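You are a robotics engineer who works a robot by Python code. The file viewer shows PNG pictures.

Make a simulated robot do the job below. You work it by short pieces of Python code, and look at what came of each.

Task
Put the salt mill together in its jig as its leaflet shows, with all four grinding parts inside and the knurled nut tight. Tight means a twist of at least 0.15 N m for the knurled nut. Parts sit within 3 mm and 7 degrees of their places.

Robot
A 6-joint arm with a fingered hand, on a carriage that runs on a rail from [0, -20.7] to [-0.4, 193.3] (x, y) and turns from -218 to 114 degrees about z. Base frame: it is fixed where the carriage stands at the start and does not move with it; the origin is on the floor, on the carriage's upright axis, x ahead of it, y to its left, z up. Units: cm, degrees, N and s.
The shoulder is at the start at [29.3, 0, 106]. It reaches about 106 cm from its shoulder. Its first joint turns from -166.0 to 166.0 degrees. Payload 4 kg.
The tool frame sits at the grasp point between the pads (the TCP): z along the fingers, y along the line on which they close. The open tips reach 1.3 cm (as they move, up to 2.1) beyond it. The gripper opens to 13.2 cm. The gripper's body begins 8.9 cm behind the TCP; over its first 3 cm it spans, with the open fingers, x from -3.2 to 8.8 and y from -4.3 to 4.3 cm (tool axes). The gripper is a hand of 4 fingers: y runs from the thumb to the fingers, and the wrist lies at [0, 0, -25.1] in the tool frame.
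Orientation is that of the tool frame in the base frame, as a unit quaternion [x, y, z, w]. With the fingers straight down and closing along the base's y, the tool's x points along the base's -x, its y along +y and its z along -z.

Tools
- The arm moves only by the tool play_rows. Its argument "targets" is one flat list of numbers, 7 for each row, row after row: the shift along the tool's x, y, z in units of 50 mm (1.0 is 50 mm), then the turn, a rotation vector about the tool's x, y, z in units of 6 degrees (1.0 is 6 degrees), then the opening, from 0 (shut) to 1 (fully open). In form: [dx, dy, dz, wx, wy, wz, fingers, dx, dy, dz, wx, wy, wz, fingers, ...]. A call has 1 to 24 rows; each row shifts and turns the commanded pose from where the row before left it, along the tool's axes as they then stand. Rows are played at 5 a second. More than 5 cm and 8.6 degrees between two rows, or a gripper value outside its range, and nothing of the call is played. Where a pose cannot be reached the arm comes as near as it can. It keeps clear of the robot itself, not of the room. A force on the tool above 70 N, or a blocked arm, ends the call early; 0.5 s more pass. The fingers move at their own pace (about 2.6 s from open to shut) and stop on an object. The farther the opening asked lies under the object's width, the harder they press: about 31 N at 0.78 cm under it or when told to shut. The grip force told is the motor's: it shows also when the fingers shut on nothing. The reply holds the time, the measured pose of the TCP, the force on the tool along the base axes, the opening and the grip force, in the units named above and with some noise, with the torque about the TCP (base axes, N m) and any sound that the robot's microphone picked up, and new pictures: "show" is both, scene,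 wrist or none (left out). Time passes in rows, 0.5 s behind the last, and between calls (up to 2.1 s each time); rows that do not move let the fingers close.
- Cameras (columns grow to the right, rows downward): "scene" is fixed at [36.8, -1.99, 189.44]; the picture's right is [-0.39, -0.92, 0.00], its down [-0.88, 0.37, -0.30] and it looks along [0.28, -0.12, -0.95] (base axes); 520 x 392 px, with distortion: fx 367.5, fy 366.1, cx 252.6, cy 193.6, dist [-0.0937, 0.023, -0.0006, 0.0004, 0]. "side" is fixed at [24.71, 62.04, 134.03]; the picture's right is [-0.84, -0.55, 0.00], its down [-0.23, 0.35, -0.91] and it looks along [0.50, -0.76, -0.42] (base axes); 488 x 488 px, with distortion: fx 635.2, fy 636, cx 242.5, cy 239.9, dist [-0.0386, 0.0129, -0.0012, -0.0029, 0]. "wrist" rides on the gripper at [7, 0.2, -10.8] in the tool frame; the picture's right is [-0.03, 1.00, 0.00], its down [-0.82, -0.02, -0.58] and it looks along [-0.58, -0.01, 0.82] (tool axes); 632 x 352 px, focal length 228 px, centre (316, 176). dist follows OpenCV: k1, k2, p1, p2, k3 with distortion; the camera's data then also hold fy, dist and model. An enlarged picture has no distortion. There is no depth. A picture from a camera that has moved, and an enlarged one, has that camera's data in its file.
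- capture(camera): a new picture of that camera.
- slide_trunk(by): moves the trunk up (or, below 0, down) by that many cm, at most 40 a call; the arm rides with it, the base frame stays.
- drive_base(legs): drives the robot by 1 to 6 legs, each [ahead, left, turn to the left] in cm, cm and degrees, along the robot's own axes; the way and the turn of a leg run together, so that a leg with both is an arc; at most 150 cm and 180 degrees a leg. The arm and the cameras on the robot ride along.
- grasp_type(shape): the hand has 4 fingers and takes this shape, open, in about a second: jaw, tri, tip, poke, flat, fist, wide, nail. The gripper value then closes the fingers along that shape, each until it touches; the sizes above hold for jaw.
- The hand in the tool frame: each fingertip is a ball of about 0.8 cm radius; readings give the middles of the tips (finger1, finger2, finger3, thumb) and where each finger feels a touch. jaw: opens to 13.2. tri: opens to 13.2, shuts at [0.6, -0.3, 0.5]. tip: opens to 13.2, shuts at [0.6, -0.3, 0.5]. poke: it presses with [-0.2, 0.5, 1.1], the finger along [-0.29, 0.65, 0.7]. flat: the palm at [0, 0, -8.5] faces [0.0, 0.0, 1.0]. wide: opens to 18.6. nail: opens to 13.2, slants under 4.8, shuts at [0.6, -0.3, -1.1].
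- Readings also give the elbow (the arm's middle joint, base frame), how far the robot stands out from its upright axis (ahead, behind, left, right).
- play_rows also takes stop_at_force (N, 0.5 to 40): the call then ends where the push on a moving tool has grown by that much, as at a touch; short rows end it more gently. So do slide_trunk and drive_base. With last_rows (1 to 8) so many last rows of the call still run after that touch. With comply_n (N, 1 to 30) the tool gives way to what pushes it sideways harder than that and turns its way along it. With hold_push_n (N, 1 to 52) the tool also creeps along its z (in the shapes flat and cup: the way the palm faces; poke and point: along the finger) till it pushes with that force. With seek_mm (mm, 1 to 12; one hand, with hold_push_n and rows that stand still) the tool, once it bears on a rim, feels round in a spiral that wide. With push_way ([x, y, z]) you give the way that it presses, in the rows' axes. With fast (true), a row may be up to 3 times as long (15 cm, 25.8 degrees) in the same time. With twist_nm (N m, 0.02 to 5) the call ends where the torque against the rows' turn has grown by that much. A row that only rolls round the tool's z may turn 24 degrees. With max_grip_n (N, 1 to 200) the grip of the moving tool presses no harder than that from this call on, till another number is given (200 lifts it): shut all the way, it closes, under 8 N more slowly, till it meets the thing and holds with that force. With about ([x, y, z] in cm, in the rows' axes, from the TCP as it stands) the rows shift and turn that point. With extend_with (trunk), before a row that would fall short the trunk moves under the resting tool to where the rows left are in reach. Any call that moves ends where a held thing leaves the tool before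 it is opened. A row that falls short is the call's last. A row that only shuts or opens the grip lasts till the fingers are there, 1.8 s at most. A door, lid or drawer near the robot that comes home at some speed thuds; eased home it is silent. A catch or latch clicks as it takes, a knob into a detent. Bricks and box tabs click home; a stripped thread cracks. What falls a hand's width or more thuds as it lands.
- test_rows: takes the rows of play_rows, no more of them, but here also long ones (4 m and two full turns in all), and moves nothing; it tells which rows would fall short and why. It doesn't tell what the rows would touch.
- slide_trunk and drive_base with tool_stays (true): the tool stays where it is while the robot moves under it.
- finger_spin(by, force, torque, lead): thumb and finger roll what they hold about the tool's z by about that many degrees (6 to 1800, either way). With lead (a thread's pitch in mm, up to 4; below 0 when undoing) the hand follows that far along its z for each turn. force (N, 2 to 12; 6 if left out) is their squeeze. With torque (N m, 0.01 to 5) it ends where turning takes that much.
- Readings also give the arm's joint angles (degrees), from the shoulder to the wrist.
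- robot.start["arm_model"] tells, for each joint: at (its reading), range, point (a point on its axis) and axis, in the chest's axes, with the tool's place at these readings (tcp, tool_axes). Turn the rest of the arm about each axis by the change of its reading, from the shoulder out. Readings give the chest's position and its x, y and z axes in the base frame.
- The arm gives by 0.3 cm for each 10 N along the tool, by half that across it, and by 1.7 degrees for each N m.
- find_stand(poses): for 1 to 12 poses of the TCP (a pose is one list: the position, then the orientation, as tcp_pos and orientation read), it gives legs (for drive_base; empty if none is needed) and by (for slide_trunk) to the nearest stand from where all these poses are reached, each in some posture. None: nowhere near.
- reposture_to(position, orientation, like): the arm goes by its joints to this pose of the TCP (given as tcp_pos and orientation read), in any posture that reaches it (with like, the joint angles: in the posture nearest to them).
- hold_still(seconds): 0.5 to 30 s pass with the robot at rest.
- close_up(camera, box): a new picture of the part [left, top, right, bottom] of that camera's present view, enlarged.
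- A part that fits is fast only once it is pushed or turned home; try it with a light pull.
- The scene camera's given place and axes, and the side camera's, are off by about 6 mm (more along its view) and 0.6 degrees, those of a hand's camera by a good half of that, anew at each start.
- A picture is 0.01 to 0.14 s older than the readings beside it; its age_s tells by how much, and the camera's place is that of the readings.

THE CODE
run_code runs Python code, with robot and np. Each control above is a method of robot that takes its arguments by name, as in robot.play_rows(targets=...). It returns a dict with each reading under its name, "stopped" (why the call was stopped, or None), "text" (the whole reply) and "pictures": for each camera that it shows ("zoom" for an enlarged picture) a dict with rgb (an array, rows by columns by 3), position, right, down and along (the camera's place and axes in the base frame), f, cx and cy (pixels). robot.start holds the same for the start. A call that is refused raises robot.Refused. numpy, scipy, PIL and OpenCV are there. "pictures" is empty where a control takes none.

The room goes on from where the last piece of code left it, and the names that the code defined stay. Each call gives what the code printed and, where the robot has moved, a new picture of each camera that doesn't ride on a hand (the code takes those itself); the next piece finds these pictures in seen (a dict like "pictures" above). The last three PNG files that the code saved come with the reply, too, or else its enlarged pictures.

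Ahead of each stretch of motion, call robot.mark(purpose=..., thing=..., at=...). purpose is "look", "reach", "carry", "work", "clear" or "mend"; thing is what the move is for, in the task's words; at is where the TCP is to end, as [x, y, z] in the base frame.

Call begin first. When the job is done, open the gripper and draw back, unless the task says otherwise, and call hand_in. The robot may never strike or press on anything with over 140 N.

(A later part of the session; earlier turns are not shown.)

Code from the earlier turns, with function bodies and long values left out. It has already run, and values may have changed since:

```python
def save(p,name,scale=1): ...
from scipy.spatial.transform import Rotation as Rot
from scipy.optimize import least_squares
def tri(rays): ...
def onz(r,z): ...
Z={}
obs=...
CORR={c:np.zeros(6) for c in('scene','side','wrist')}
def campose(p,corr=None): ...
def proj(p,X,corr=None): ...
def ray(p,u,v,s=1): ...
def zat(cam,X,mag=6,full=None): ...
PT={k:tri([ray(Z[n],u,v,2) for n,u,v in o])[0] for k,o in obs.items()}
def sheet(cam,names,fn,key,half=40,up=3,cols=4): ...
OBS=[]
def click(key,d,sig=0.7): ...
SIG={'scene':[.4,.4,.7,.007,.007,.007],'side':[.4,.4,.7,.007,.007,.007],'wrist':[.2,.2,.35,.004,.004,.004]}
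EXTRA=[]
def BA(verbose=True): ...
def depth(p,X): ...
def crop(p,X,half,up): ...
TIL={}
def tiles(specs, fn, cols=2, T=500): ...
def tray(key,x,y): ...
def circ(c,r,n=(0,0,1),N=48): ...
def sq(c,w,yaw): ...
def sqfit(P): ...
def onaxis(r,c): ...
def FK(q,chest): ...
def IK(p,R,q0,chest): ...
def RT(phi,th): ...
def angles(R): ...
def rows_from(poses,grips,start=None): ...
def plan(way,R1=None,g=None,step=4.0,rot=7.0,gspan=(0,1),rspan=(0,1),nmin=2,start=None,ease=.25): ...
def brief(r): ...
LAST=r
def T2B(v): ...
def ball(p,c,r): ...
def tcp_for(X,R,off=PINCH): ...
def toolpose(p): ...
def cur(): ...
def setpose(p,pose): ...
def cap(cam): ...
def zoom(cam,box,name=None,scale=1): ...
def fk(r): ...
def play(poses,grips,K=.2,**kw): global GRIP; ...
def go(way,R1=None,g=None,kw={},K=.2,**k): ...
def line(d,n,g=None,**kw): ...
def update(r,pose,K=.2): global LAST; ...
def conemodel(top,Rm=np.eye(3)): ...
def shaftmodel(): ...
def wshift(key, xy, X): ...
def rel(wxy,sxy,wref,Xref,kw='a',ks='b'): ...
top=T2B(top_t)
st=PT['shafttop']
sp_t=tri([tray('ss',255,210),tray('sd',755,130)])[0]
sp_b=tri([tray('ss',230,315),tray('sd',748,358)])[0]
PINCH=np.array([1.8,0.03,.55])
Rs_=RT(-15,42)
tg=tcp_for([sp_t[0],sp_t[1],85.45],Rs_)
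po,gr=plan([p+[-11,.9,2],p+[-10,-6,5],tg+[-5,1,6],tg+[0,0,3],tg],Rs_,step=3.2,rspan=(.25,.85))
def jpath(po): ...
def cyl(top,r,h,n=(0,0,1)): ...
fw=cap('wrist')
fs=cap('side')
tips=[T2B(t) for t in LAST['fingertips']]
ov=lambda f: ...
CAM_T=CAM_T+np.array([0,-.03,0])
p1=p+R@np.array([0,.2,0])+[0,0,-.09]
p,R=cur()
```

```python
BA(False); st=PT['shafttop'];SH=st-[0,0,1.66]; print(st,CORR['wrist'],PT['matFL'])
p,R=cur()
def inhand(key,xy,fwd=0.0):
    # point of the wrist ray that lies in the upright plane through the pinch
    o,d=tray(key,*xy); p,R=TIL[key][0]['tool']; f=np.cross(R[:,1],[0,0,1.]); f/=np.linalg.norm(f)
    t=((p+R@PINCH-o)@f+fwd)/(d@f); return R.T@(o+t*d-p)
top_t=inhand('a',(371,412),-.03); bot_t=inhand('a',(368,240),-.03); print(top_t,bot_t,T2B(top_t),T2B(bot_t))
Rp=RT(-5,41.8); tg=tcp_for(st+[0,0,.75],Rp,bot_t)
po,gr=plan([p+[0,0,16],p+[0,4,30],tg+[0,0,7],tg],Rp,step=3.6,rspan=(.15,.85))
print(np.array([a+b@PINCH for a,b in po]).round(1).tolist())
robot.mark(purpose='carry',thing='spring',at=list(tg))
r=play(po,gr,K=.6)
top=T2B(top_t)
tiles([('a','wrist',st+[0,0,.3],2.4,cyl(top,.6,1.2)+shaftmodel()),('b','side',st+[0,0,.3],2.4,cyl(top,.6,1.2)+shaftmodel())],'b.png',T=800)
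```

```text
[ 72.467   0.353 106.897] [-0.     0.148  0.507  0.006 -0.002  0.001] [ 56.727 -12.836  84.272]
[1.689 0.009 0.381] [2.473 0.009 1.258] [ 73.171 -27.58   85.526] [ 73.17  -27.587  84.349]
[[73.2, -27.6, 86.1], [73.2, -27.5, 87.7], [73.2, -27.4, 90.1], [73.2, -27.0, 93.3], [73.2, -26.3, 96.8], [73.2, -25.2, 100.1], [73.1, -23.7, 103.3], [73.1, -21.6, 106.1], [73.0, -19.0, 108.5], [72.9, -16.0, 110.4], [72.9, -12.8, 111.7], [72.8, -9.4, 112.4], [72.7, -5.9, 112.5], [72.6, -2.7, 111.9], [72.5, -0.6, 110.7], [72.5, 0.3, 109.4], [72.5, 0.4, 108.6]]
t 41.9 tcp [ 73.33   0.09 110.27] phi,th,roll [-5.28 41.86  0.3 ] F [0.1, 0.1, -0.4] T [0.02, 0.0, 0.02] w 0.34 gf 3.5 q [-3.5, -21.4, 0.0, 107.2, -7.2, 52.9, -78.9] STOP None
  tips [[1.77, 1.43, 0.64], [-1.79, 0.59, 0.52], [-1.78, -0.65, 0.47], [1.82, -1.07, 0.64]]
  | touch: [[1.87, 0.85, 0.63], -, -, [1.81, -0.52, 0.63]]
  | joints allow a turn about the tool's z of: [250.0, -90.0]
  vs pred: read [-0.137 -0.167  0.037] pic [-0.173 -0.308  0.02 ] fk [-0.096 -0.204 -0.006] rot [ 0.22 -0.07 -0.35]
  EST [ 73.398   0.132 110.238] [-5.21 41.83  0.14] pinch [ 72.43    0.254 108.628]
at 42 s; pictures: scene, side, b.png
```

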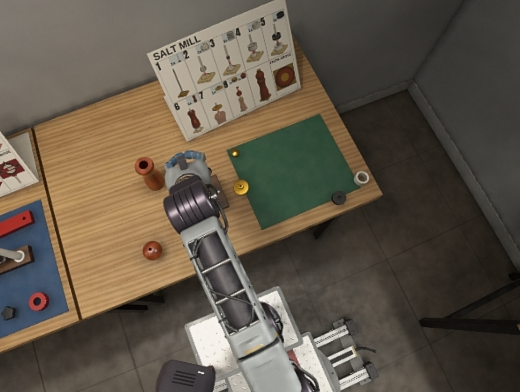

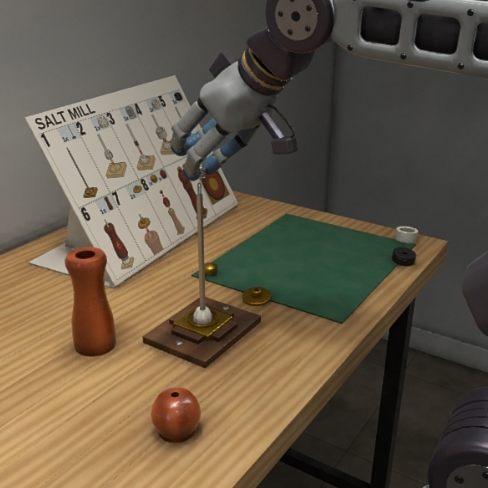

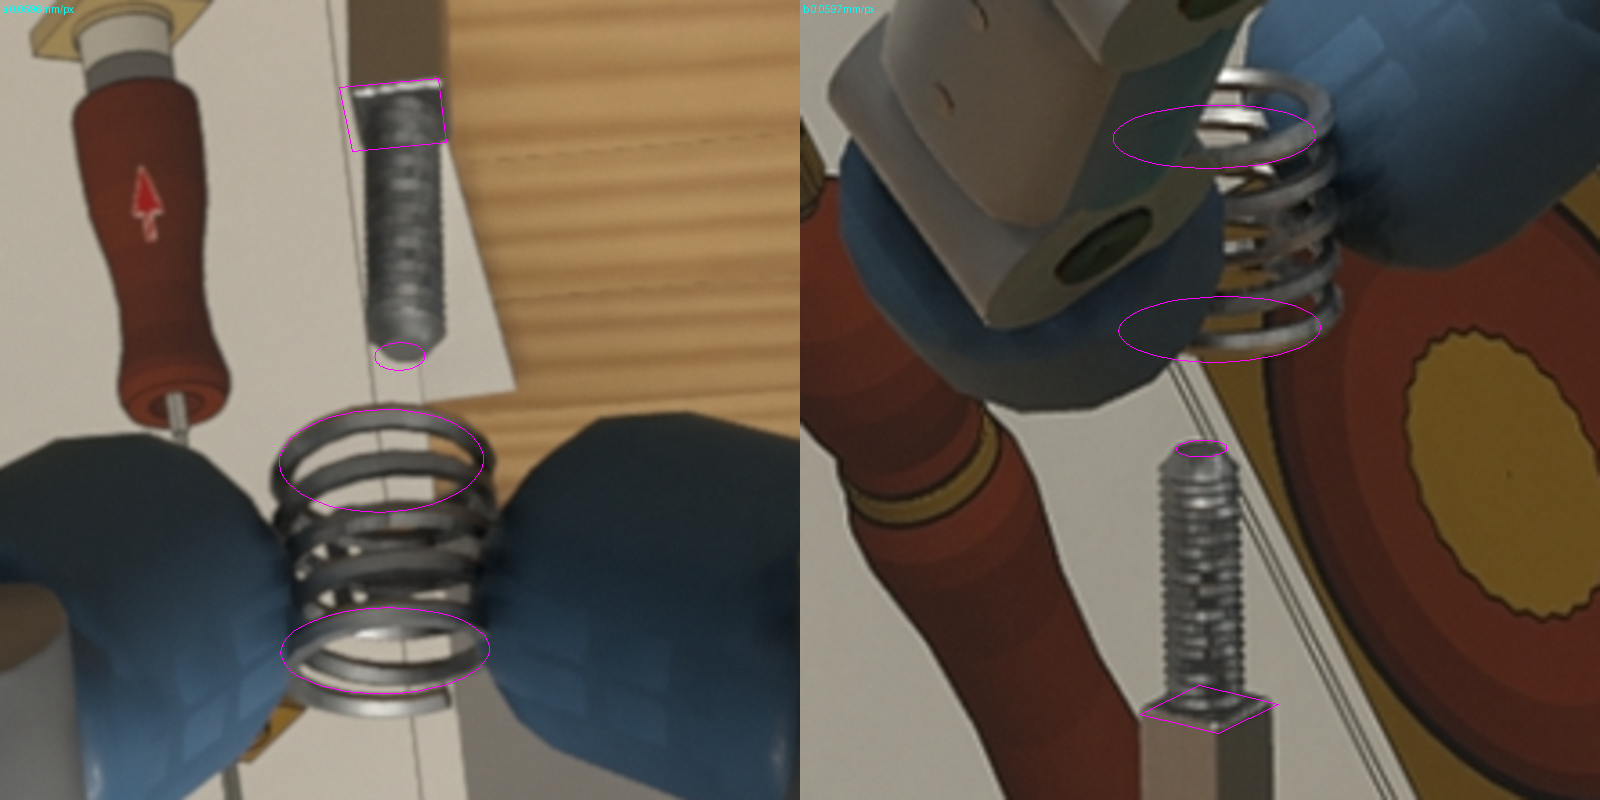

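```python
X=rel((383,462),(1232,305),(406,349),st)
d=np.r_[(st-X)[:2],0]; p,R=cur(); bot_t=R.T@(X-p)
po=[(p+d*.7+[0,0,-.05],R),(p+d+[0,0,-.2],R),(p+d+[0,0,-.45],R)]+[(p+d+[0,0,-.45-.3*i],R) for i in range(1,6)]+[(p+d+[0,0,-1.95-.2*i],R) for i in range(1,6)]
robot.mark(purpose='carry',thing='spring',at=list(po[-1][0]))
r=play(po,[0]*len(po),K=.6,stop_at_force=1.5)
top=T2B(bot_t)+[0,0,1.2]
tiles([('a','wrist',top-[0,0,.6],2.4,shaftmodel()),('b','side',top-[0,0,.6],2.4,shaftmodel())],'b.png',T=800)
```

```text
wrist shift [ 0.019 -0.04   0.036] point [ 72.298   0.22  107.762] [0.034, 0.034] off shaft [-0.169 -0.134  0.865]
t 44.9 tcp [ 73.57   0.24 107.26] phi,th,roll [-5.28 41.86  0.3 ] F [-0.5, -0.5, 0.2] T [-0.04, -0.01, -0.02] w 0.34 gf 2.9 q [-3.8, -21.6, 0.0, 111.8, -7.9, 48.5, -77.8] STOP None
  tips [[1.77, 1.43, 0.64], [-1.79, 0.59, 0.52], [-1.78, -0.65, 0.47], [1.82, -1.07, 0.64]]
  | touch: [[1.74, 0.82, 0.62], -, -, [1.84, -0.47, 0.59]]
  | joints allow a turn about the tool's z of: [250.0, -90.0]
  vs pred: read [ 0.003 -0.026 -0.028] pic [ 0.01  -0.111 -0.053] fk [ 0.085 -0.049  0.045] rot [ 0.1  -0.08 -0.11]
  EST [ 73.6     0.235 107.297] [-5.28 41.87  0.2 ] pinch [ 72.634   0.36  105.686]
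at 45 s; pictures: scene, side, b.png
```

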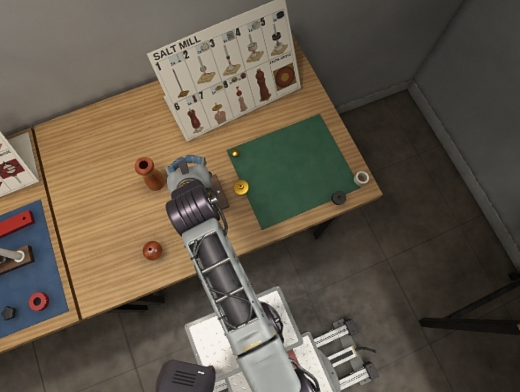

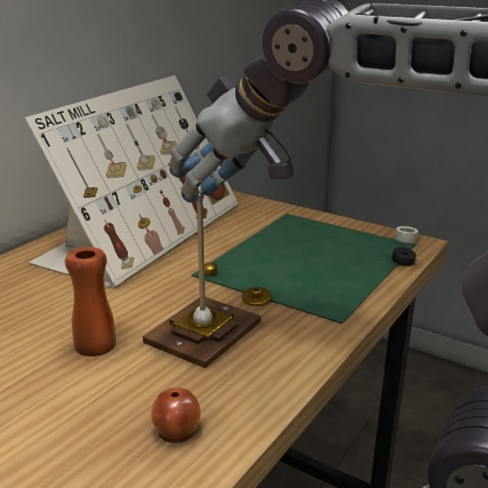

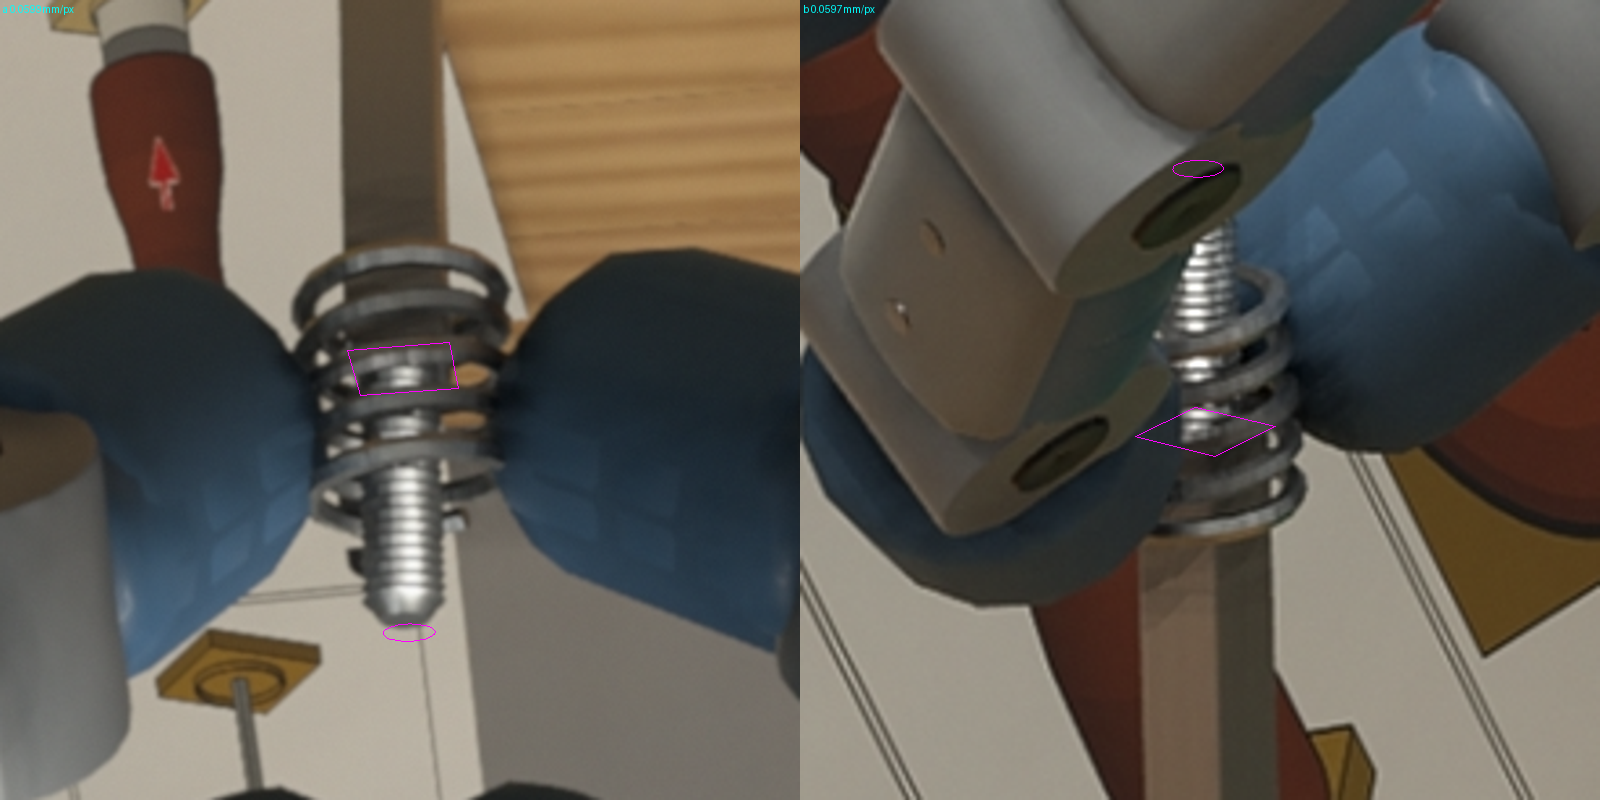

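```python
p,R=cur(); tg=p+[-.02,0,-16.4]
robot.mark(purpose='carry',thing='spring',at=list(tg))
r=go([tg],step=1.2,K=.6,kw=dict(stop_at_force=3.0))
top=T2B(bot_t)+[0,0,1.2]
tiles([('a','wrist',top+[0,0,-1],3),('b','side',top+[0,0,-1],3)],'a.png',T=600)
PT['ring']=tri([ray(Z[n],u,v,2) for n,u,v in obs['ring']])[0]; print(PT['ring'],PT['holder'])
tiles([('rs','scene',PT['ring']-[0,0,1],3),('rd','side',PT['ring']-[0,0,1],3),('hs','scene',PT['holder']-[0,0,.8],3),('hd','side',PT['holder']-[0,0,.8],3)],'b.png',T=600)
```

```text
t 52.2 tcp [73.78  0.38 90.93] phi,th,roll [-5.28 41.86  0.3 ] F [0.2, 0.2, -0.8] T [0.02, -0.02, 0.02] w 0.35 gf 2.4 q [-4.0, -18.7, 0.0, 135.1, -15.7, 22.9, -68.4] STOP None
  tips [[1.77, 1.43, 0.64], [-1.79, 0.59, 0.52], [-1.78, -0.65, 0.47], [1.82, -1.07, 0.64]]
  | touch: [[1.78, 0.8, 0.61], -, -, [1.71, -0.5, 0.59]]
  | joints allow a turn about the tool's z of: [240.0, -100.0]
  vs pred: read [0.2   0.145 0.033] pic [-0.082  0.007 -0.06 ] fk [-0.033  0.063 -0.042] rot [ 0.04  0.02 -0.04]
  EST [73.591  0.281 90.882] [-5.3  41.86  0.22] pinch [72.625  0.407 89.271]
[ 59.546 -47.041  86.16 ] [ 56.542 -37.796  85.864]
at 52 s; pictures: scene, side, a.png, b.png
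```

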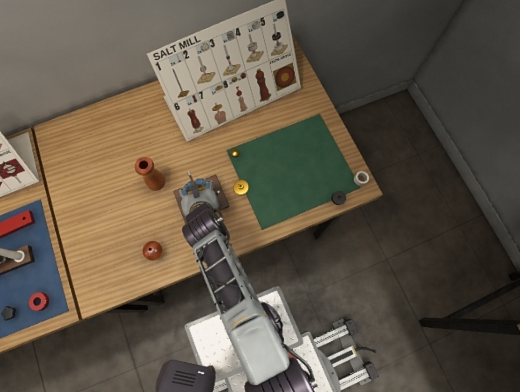

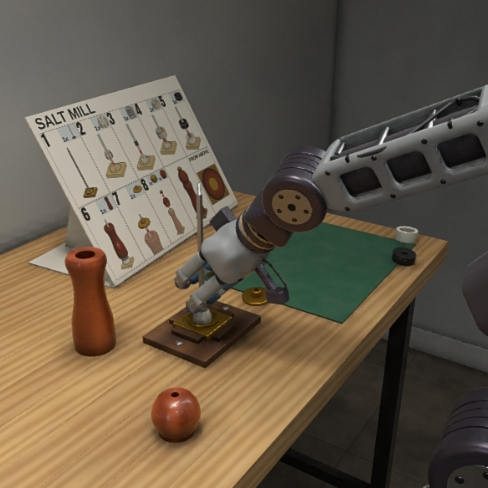

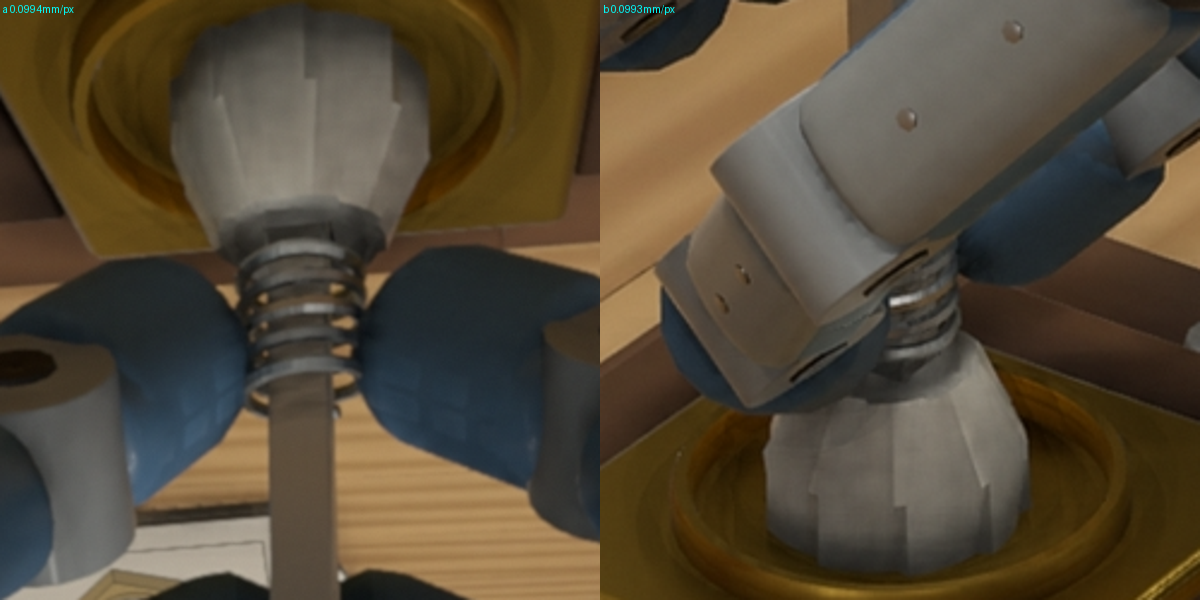

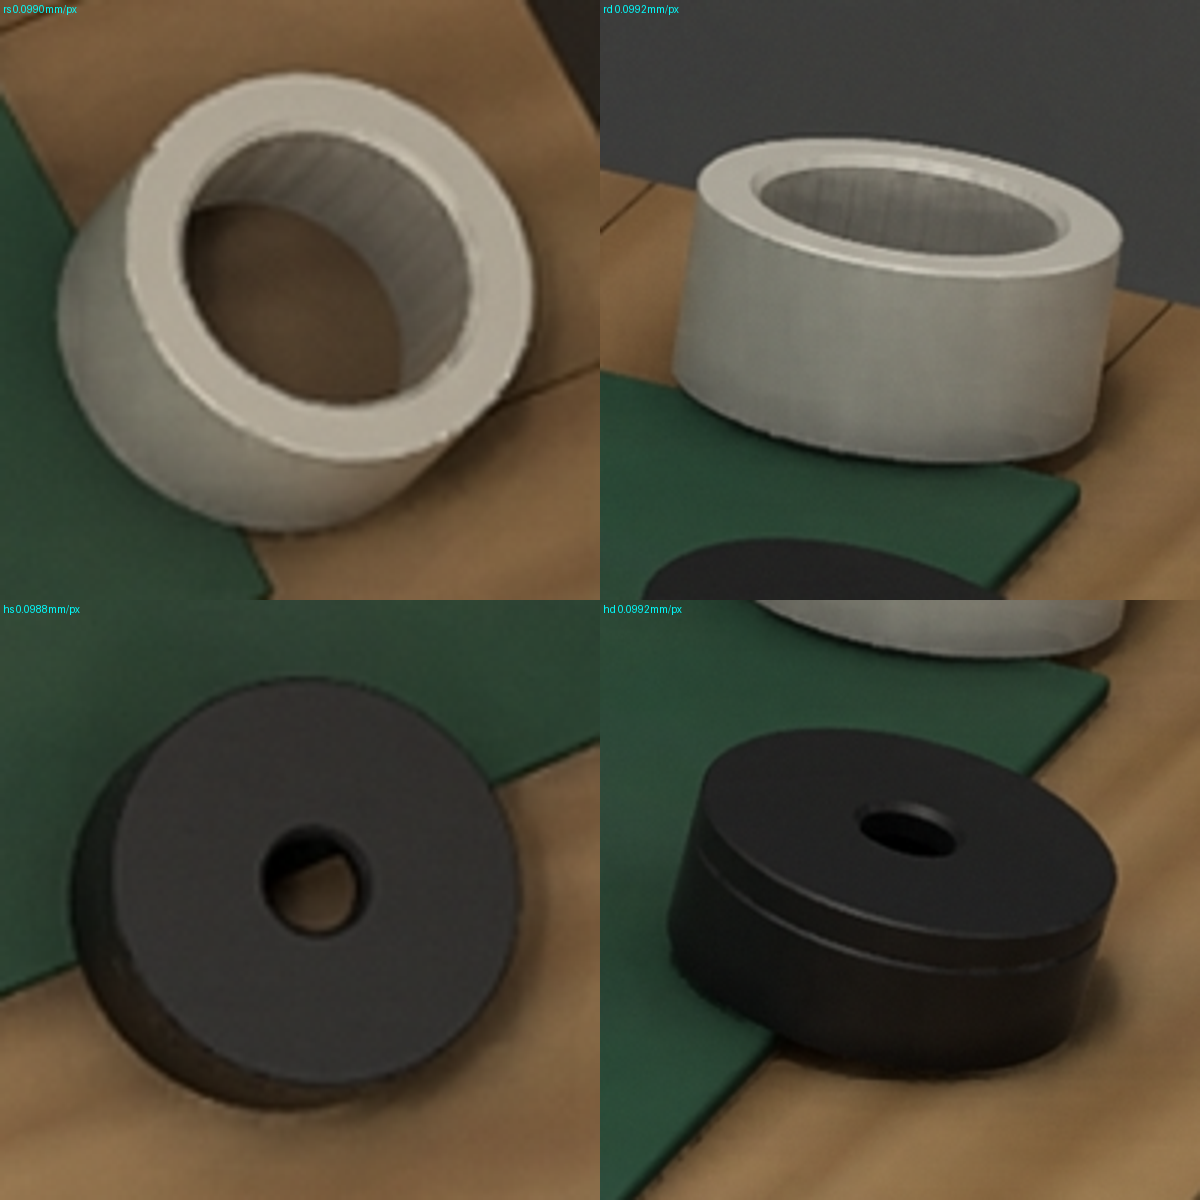

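```python
from scipy.spatial import cKDTree
def tpix(key,X):
    p,u0,v0,ox,oy,up=TIL[key]; return (np.atleast_2d(proj(p,np.array(X)))-[u0,v0]+0.5)*up-0.5+[ox,oy]
def segdist(P,Q):
    A=Q[:-1];D=Q[1:]-A; out=[]
    for p in np.array(P,float):
        t=np.clip(((p-A)*D).sum(1)/(D*D).sum(1),0,1); e=p-(A+t[:,None]*D); n=np.linalg.norm(e,axis=1); i=n.argmin()
        out.append(n[i]*np.sign(D[i,0]*e[i,1]-D[i,1]*e[i,0]))
    return out
def cylfit(c0,r0,h0,data,fix={},n0=(0,0)):
    # data: (tile, 'top'/'bot', points)
    def un(x):
        n=np.array([x[3],x[4],1.]);return x[:3],n/np.linalg.norm(n),x[5],x[6]
    def f(x):
        c,n,r,h=un(x); e=[]
        for k,w,P in data: e+=segdist(P,tpix(k,circ(c-(h*n if w=='bot' else 0),r,n,N=120)))
        for i,(v,s) in fix.items(): e.append((x[i]-v)/s)
        return e
    s=least_squares(f,np.r_[c0,n0,r0,h0]); c,n,r,h=un(s.x); print('top',c,'tilt x,y deg',np.degrees(n[:2]),'r',round(r,3),'h',round(h,3),'rms',np.sqrt(np.mean(np.square(s.fun))).round(2)); return c,n,r,h
RING=cylfit(PT['ring'],2.1,2,[('rs','top',[(300,71),(534,290),(365,460),(126,245),(447,440),(157,145),(450,130),(205,397)]),('rs','bot',[(57,315),(290,533),(140,470)]),
('rd','top',[(697,185),(1123,237),(830,138),(1000,165),(985,278),(850,262)]),('rd','bot',[(950,463),(800,441),(690,396),(1075,447)])])
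HOLD=cylfit(PT['holder'],2.1,1.5,[('hs','top',[(305,677),(523,890),(335,1083),(111,865),(455,742),(470,1025)]),('hs','bot',[(70,900),(280,1110),(140,1052)]),
('hd','top',[(825,727),(1117,875),(1000,938),(703,790),(1000,763),(850,912)]),('hd','bot',[(955,1072),(780,1032),(685,975),(1050,1052)])])
```

```text
top [ 59.573 -47.087  86.148] tilt x,y deg [-0.308 -5.827] r 2.054 h 1.93 rms 1.88
top [ 56.542 -37.782  85.85 ] tilt x,y deg [-7.383  0.232] r 2.034 h 1.557 rms 1.56
at 52 s; pictures: none, as the robot has not moved
```

```python
def tiltR(n):
    n=np.array(n,float);n/=np.linalg.norm(n); a=np.cross([0,0,1.],n); return Rot.from_rotvec(a/np.linalg.norm(a)*np.arcsin(np.linalg.norm(a))).as_matrix()
p,R=cur()
robot.mark(purpose='clear',thing='spring',at=list(p+[-6,0,2]))
r=play([(p,R)],[.25],K=.2)
c,n,rr,h=RING; Rr_=tiltR(n)@RT(-30,42); gp=c-n*(h-1.27); tg=tcp_for(gp,Rr_)
p,R=cur()
po,gr=plan([p+[-12,1,2],p+[-10,-8,5],tg+[0,8,9],tg+[0,0,5],tg],Rr_,g=.43,step=3.6,rspan=(.15,.85),gspan=(.15,.6))
print(np.array([a+b@PINCH for a,b in po]).round(1).tolist()); print(jpath(po))
print(robot.test_rows(targets=rows_from(po,gr))['text'])
tiles([('a','wrist',top+[0,0,-1],3),('b','side',top+[0,0,-1],3)],'a.png',T=600)
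```

```text
t 53.7 tcp [73.77  0.38 90.94] phi,th,roll [-5.28 41.86  0.3 ] F [0.3, -0.7, -1.2] T [0.01, 0.0, -0.02] w 3.38 gf 0.1 q [-4.0, -18.7, 0.0, 135.1, -15.6, 22.9, -68.4] STOP None
  tips [[1.81, 2.46, 0.5], [-1.8, 2.45, 0.5], [-1.79, -2.43, 0.49], [1.84, -2.38, 0.53]]
  | mean force: [0.08, -0.26, 0.09]
  | joints allow a turn about the tool's z of: [240.0, -100.0]
  vs pred: read [0.179 0.099 0.058] pic [-0.094 -0.038 -0.036] fk [-0.048  0.033 -0.031] rot [ 0.07  0.01 -0.04]
  EST [73.592  0.289 90.88 ] [-5.31 41.85  0.23] pinch [72.626  0.416 89.269]
[[71.9, 0.5, 89.4], [70.5, 0.5, 89.7], [68.5, 0.1, 90.2], [66.2, -1.4, 90.9], [64.4, -4.3, 91.6], [63.3, -7.6, 92.1], [62.5, -11.0, 92.5], [62.0, -14.5, 92.7], [61.6, -18.0, 92.8], [61.2, -21.5, 92.9], [60.9, -25.0, 92.8], [60.7, -28.5, 92.6], [60.4, -31.9, 92.3], [60.2, -35.4, 91.8], [60.0, -38.9, 91.1], [59.8, -42.2, 90.1], [59.7, -44.8, 88.9], [59.6, -46.4, 87.5], [59.6, -46.9, 86.2], [59.6, -47.0, 85.5]]
[[-4, -20, 136, -16, 23, -68], [-4, -22, 137, -15, 25, -69], [-4, -26, 138, -13, 27, -71], [0, -30, 139, -7, 29, -80], [9, -33, 140, 3, 31, -94], [19, -33, 139, 13, 34, -108], [28, -32, 138, 21, 36, -120], [37, -30, 137, 28, 39, -129], [44, -27, 135, 32, 40, -136], [50, -24, 133, 35, 42, -141], [55, -21, 130, 37, 43, -145], [58, -17, 128, 38, 43, -148], [61, -13, 125, 40, 43, -149], [64, -9, 122, 40, 43, -150], [66, -5, 119, 41, 42, -151], [68, 0, 116, 42, 42, -152], [69, 3, 114, 43, 42, -155], [70, 6, 113, 45, 41, -158], [71, 7, 114, 47, 40, -160], [71, 8, 114, 48, 39, -162]]
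would fall short: row 9, 10, 11, 12, 13, 14, 15, 16, 17, 18, 19, 20 (row 9: the arm would meet the robot's body; short by 2.1 cm and 1.0 degrees; another posture of the arm reaches the last pose; with extend_with the robot looks for a place from which the rows are in reach)
fingertips at the last pose, as now bent (base frame): [[61.0, -44.9, 85.9], [63.3, -46.5, 88.2], [60.9, -50.7, 87.8], [58.6, -49.1, 85.5]]
at 54 s; pictures: scene, side, a.png
```

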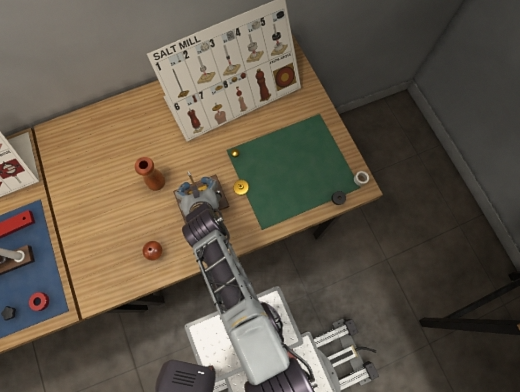

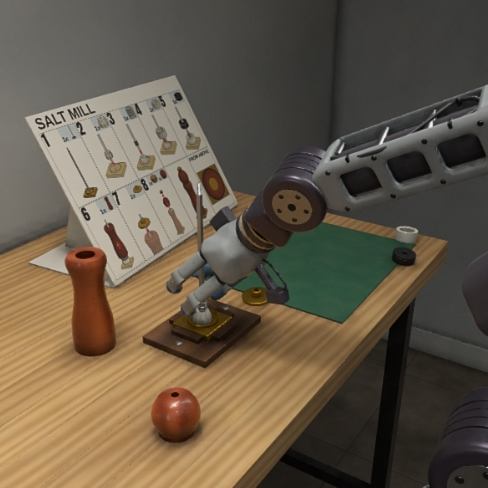

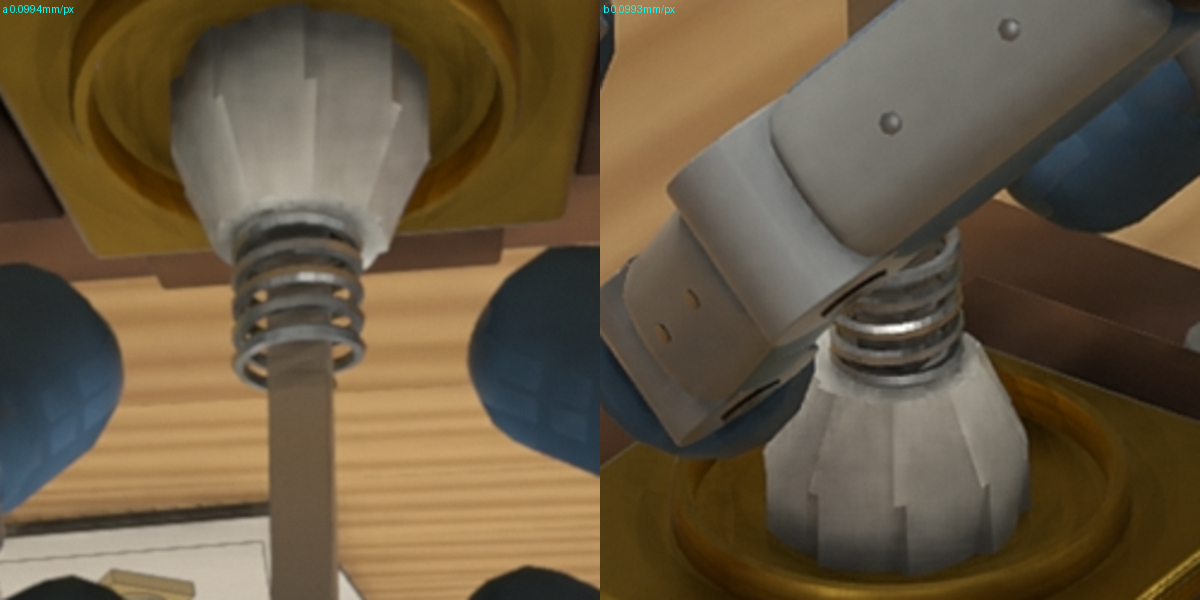

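```python
for mid,mid2 in(([-8,-8,5],[14,8,9]),([-6,-10,5],[20,8,9]),([-6,-10,5],[26,6,9])):
    po,gr=plan([p+[-14,1,2],p+mid,tg+mid2,tg+[0,0,6],tg],Rr_,g=.43,step=3.6,rspan=(.15,.85),gspan=(.15,.6))
    print(np.array([a+b@PINCH for a,b in po]).round(1).tolist()); print(jpath(po))
    print(robot.test_rows(targets=rows_from(po,gr))['text'])
```

```text
[[72.0, 0.5, 89.4], [70.6, 0.5, 89.6], [68.7, 0.3, 90.0], [66.4, -0.9, 90.7], [65.1, -3.7, 91.5], [64.8, -7.1, 92.1], [64.9, -10.5, 92.5], [65.2, -13.9, 92.8], [65.5, -17.3, 92.9], [65.7, -20.7, 93.0], [65.8, -24.1, 93.0], [65.8, -27.5, 92.9], [65.7, -30.9, 92.6], [65.3, -34.3, 92.3], [64.7, -37.6, 91.8], [63.7, -40.8, 91.0], [62.4, -43.6, 90.0], [61.1, -45.6, 88.7], [60.1, -46.6, 87.3], [59.7, -47.0, 86.1], [59.6, -47.0, 85.5]]
[[-4, -20, 136, -16, 23, -68], [-4, -22, 137, -15, 24, -68], [-4, -25, 138, -14, 26, -70], [-1, -29, 139, -9, 28, -77], [7, -32, 139, 2, 30, -92], [16, -31, 138, 11, 32, -105], [24, -29, 136, 18, 34, -115], [31, -27, 135, 24, 35, -123], [37, -24, 132, 28, 36, -129], [42, -20, 130, 31, 37, -134], [46, -17, 127, 33, 38, -137], [50, -13, 125, 35, 38, -139], [53, -10, 122, 36, 39, -141], [56, -7, 119, 37, 39, -143], [59, -3, 117, 38, 40, -144], [62, 0, 115, 39, 40, -146], [65, 3, 113, 41, 40, -150], [68, 5, 112, 43, 41, -154], [70, 6, 113, 45, 40, -158], [70, 7, 114, 47, 40, -160], [71, 8, 114, 48, 39, -162]]
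every row is in reach
fingertips at the last pose, as now bent (base frame): [[61.0, -44.9, 85.9], [63.3, -46.5, 88.2], [60.9, -50.7, 87.8], [58.6, -49.1, 85.5]]
[[72.0, 0.5, 89.4], [70.6, 0.5, 89.6], [68.7, 0.1, 90.0], [66.6, -1.3, 90.8], [65.9, -4.4, 91.6], [66.1, -7.8, 92.1], [66.6, -11.2, 92.5], [67.2, -14.6, 92.8], [67.7, -18.1, 92.9], [68.1, -21.5, 93.0], [68.3, -24.9, 93.0], [68.4, -28.4, 92.8], [68.1, -31.8, 92.6], [67.6, -35.2, 92.2], [66.6, -38.5, 91.7], [65.1, -41.5, 90.9], [63.3, -44.1, 89.8], [61.6, -45.7, 88.6], [60.3, -46.6, 87.3], [59.7, -47.0, 86.1], [59.6, -47.0, 85.5]]
[[-4, -20, 136, -16, 23, -68], [-4, -22, 137, -15, 24, -69], [-4, -25, 138, -14, 26, -71], [0, -29, 139, -7, 28, -80], [9, -30, 138, 4, 30, -96], [17, -29, 137, 13, 31, -107], [24, -26, 135, 19, 32, -116], [30, -23, 133, 24, 33, -123], [35, -20, 130, 27, 34, -128], [40, -17, 127, 30, 35, -132], [44, -13, 125, 32, 36, -134], [47, -10, 122, 34, 37, -137], [51, -7, 119, 35, 37, -139], [54, -4, 117, 36, 38, -141], [57, -1, 114, 37, 39, -142], [61, 1, 113, 38, 39, -144], [65, 4, 112, 41, 40, -149], [68, 5, 112, 43, 40, -154], [70, 6, 113, 45, 40, -157], [70, 7, 114, 47, 40, -160], [71, 8, 114, 48, 39, -162]]
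every row is in reach
fingertips at the last pose, as now bent (base frame): [[61.0, -44.8, 85.9], [63.2, -46.5, 88.2], [60.9, -50.6, 87.8], [58.5, -49.1, 85.5]]
[[71.9, 0.5, 89.4], [70.6, 0.4, 89.6], [68.6, 0.1, 90.1], [66.7, -1.6, 90.8], [66.3, -4.9, 91.6], [66.8, -8.3, 92.2], [67.6, -11.8, 92.5], [68.5, -15.2, 92.8], [69.2, -18.7, 92.9], [69.9, -22.1, 93.0], [70.3, -25.7, 93.0], [70.4, -29.2, 92.8], [70.2, -32.7, 92.6], [69.5, -36.2, 92.2], [68.2, -39.4, 91.6], [66.4, -42.3, 90.7], [64.1, -44.6, 89.6], [62.0, -46.0, 88.5], [60.5, -46.7, 87.3], [59.8, -47.0, 86.1], [59.6, -47.0, 85.5]]
[[-4, -20, 136, -16, 23, -68], [-4, -22, 137, -15, 24, -69], [-4, -25, 138, -13, 26, -71], [1, -29, 139, -6, 28, -81], [10, -29, 138, 6, 30, -97], [18, -27, 136, 14, 31, -109], [24, -24, 134, 20, 32, -117], [30, -21, 131, 24, 33, -123], [34, -18, 128, 27, 33, -127], [38, -14, 125, 29, 34, -130], [42, -11, 122, 31, 35, -133], [46, -7, 119, 33, 36, -135], [49, -4, 117, 34, 36, -137], [53, -1, 114, 35, 37, -139], [56, 1, 112, 36, 38, -141], [60, 3, 111, 38, 39, -143], [64, 5, 111, 40, 39, -148], [67, 6, 111, 43, 40, -153], [69, 7, 112, 45, 40, -157], [70, 7, 113, 47, 40, -160], [71, 8, 114, 48, 39, -162]]
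every row is in reach
fingertips at the last pose, as now bent (base frame): [[61.0, -44.9, 85.9], [63.2, -46.5, 88.2], [60.8, -50.7, 87.8], [58.5, -49.1, 85.5]]
at 54 s; pictures: scene, side
```

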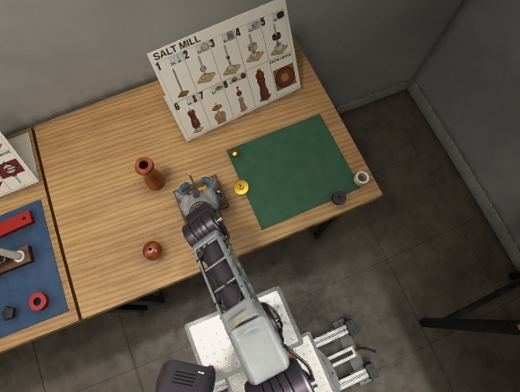

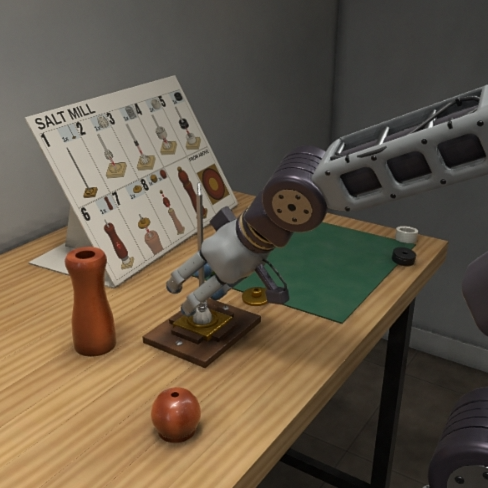

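```python
po,gr=plan([p+[-14,1,2],p+[-7,-9,5],tg+[18,8,9],tg+[-.5,0,7],tg],Rr_,g=.43,step=3.6,rspan=(.15,.85),gspan=(.15,.6))
t=robot.test_rows(targets=rows_from(po,gr))['text']; print(t); assert t.startswith('every')
robot.mark(purpose='reach',thing='grinding ring',at=list(tg))
r=play(po,gr,K=.7)
fw=cap('wrist'); fs=cap('side'); tips=[T2B(t) for t in LAST['fingertips']]
tiles([('a','wrist',gp,4.5,ov(fw)+cyl(c,rr,h,n)),('b','side',gp,4.5,ov(fs)+cyl(c,rr,h,n))],'b.png',T=700)
```

```text
every row is in reach
fingertips at the last pose, as now bent (base frame): [[61.0, -44.9, 85.9], [63.3, -46.5, 88.2], [60.9, -50.7, 87.8], [58.6, -49.1, 85.5]]
t 58.2 tcp [ 60.67 -47.58  87.22] phi,th,roll [-30.11  39.89   5.17] F [-0.5, 0.2, -0.6] T [-0.04, -0.01, 0.03] w 5.63 gf 0.0 q [70.4, 7.6, 0.0, 113.9, 47.8, 39.0, -161.5] STOP None
  tips [[1.8, 3.62, 0.5], [-1.78, 3.59, 0.45], [-1.76, -3.55, 0.44], [1.82, -3.66, 0.59]]
  | joints allow a turn about the tool's z of: [330.0, -10.0]
  off command by [ 0.249 -0.012  0.22 ]
  vs pred: read [-0.016  0.111 -0.013] pic [-0.005 -0.023 -0.179] fk [ 0.007 -0.04   0.041] rot [0. 0. 0.]
  EST [ 60.686 -47.691  87.233] [-30.08  39.94   5.18] pinch [ 59.877 -47.024  85.67 ]
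at 58 s; pictures: scene, side, b.png
```

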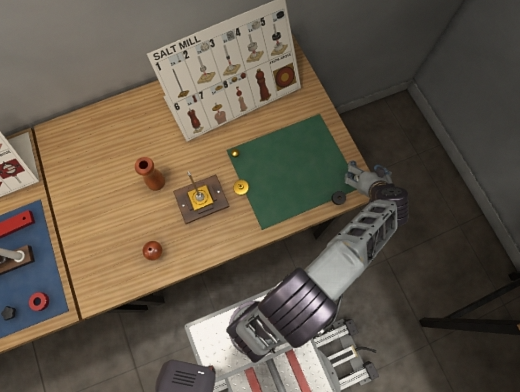

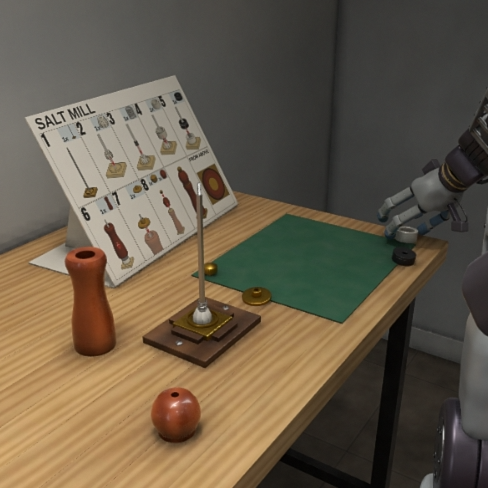

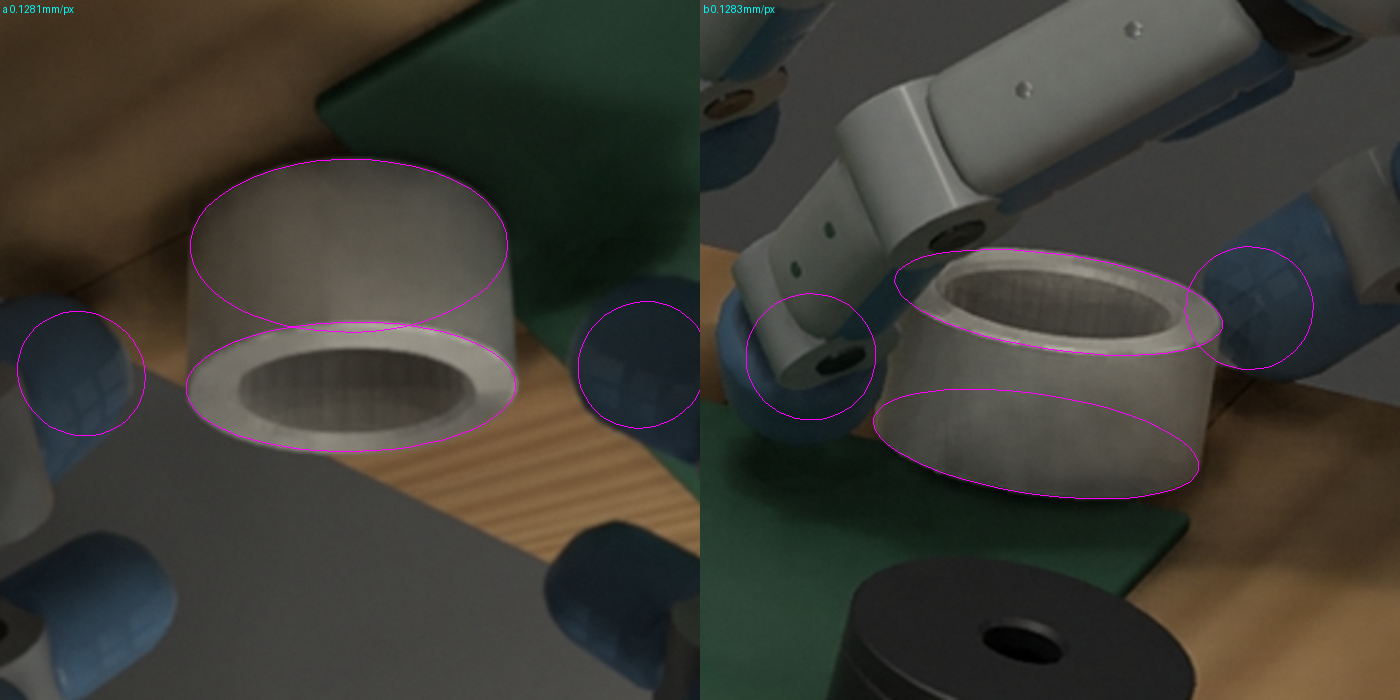

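```python
p,R=cur(); d=gp-T2B(PINCH); d-=R[:,1]*(d@R[:,1]); d+=[0,0,-.03]; print(d)
robot.mark(purpose='reach',thing='grinding ring',at=list(p+d))
r=play([(p+d*.7,R),(p+d,R)]+[(p+d,R)]*9,[.4,.37]+[0]*9,K=.6,max_grip_n=8)
tiles([('a','wrist',gp,3.5,cyl(c,rr,h,n)),('b','side',gp,3.5,cyl(c,rr,h,n))],'b.png',T=700)
```

```text
[-0.219  0.144 -0.194]
t 61.3 tcp [ 60.31 -47.41  87.08] phi,th,roll [-29.97  39.89   5.23] F [0.3, 0.0, 0.9] T [-0.03, -0.02, 0.01] w 2.4 gf 8.3 q [70.7, 7.4, 0.0, 114.5, 48.1, 39.0, -162.2] STOP None
  tips [[1.73, 2.57, 0.51], [-1.79, 0.64, 0.38], [-1.77, -0.54, 0.43], [1.85, -2.5, 0.52]]
  | mean force: [0.13, -0.18, 0.12]
  | touch: [[1.93, 2.1, 0.45], -, -, [1.7, -2.01, 0.47]]
  | joints allow a turn about the tool's z of: [330.0, -10.0]
  vs pred: read [-0.157  0.137  0.041] pic [-0.161  0.006 -0.116] fk [-0.091  0.022  0.005] rot [0.06 0.05 0.08]
  EST [ 60.397 -47.518  87.039] [-30.03  39.9    5.2 ] pinch [ 59.586 -46.85   85.476]
at 61 s; pictures: scene, side, b.png
```

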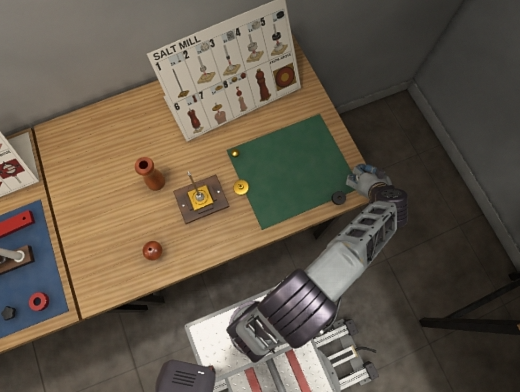

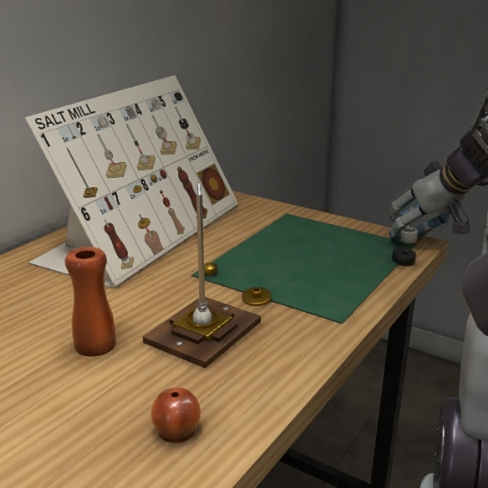

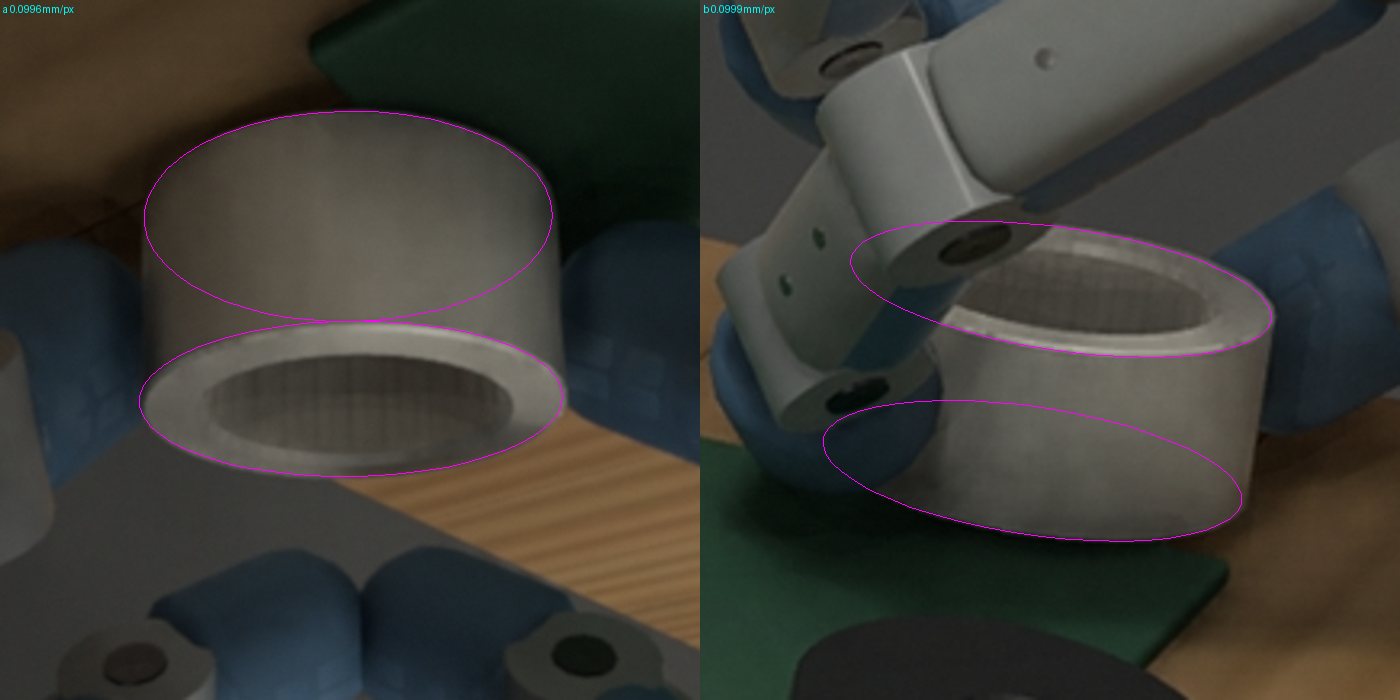

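```python
p,R=cur(); top_t=R.T@(c-p); n_t=R.T@n; print(top_t,n_t)
def level(R,n_t):
    return tiltR(R@n_t).T@R
Rp=level(RT(-5,42),n_t); print(angles(Rp))
tg=tcp_for(st+[0,0,1.0+h],Rp,top_t)
po,gr=plan([p+[0,0,14],p+[10,6,30],tg+[0,0,8],tg],Rp,step=3.8,rspan=(.1,.85))
print(np.array([a+b@PINCH for a,b in po]).round(1).tolist())
t=robot.test_rows(targets=rows_from(po,gr))['text']; print(t); assert t.startswith('every')
robot.mark(purpose='carry',thing='grinding ring',at=list(tg-[0,0,18]))
r=play(po,gr,K=.8)
top=T2B(top_t); print('ring top',top)
tiles([('a','wrist',top-[0,0,1.5],3.5,cyl(top,rr,h,cur()[1]@n_t)+shaftmodel()),('b','side',top-[0,0,1.5],3.5,cyl(top,rr,h,cur()[1]@n_t)+shaftmodel())],'b.png',T=700)
```

```text
[ 1.279 -0.12   0.088] [-0.673 -0.    -0.74 ]
[-5.   42.27 -0.01]
[[59.6, -46.8, 86.2], [59.7, -46.8, 87.6], [59.9, -46.6, 89.7], [60.4, -46.1, 92.3], [61.1, -45.2, 95.5], [62.1, -43.6, 98.8], [63.2, -41.5, 101.7], [64.3, -38.9, 104.2], [65.4, -36.1, 106.3], [66.4, -33.0, 108.2], [67.3, -29.7, 109.7], [68.2, -26.3, 110.9], [69.0, -22.8, 111.9], [69.7, -19.3, 112.6], [70.4, -15.6, 113.1], [70.9, -12.0, 113.3], [71.5, -8.3, 113.2], [71.9, -4.9, 112.7], [72.2, -2.2, 112.0], [72.3, -0.5, 110.9], [72.4, 0.4, 109.8], [72.4, 0.5, 109.1]]
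every row is in reach
fingertips at the last pose, as now bent (base frame): [[72.6, 3.1, 109.1], [75.1, 0.9, 111.6], [75.0, -0.2, 111.6], [72.2, -2.0, 109.1]]
t 66.1 tcp [ 73.36   0.34 110.73] phi,th,roll [-5.04 41.99 -0.03] F [0.1, -0.2, 0.1] T [0.02, 0.0, -0.01] w 2.39 gf 7.6 q [-4.1, -21.4, 0.0, 106.5, -7.6, 53.4, -78.7] STOP None
  tips [[1.73, 2.57, 0.51], [-1.79, 0.64, 0.38], [-1.77, -0.54, 0.43], [1.85, -2.5, 0.52]]
  | touch: [[1.92, 2.06, 0.47], -, -, [1.82, -1.94, 0.52]]
  | joints allow a turn about the tool's z of: [250.0, -90.0]
  vs pred: read [-0.001 -0.056 -0.022] pic [-0.171 -0.126 -0.007] fk [-0.004 -0.059  0.006] rot [ 0.01  0.21 -0.02]
  EST [ 73.342   0.342 110.75 ] [-5.02 42.11 -0.02] pinch [ 72.381   0.456 109.135]
ring top [ 72.445   0.301 109.827]
at 66 s; pictures: scene, side, b.png
```

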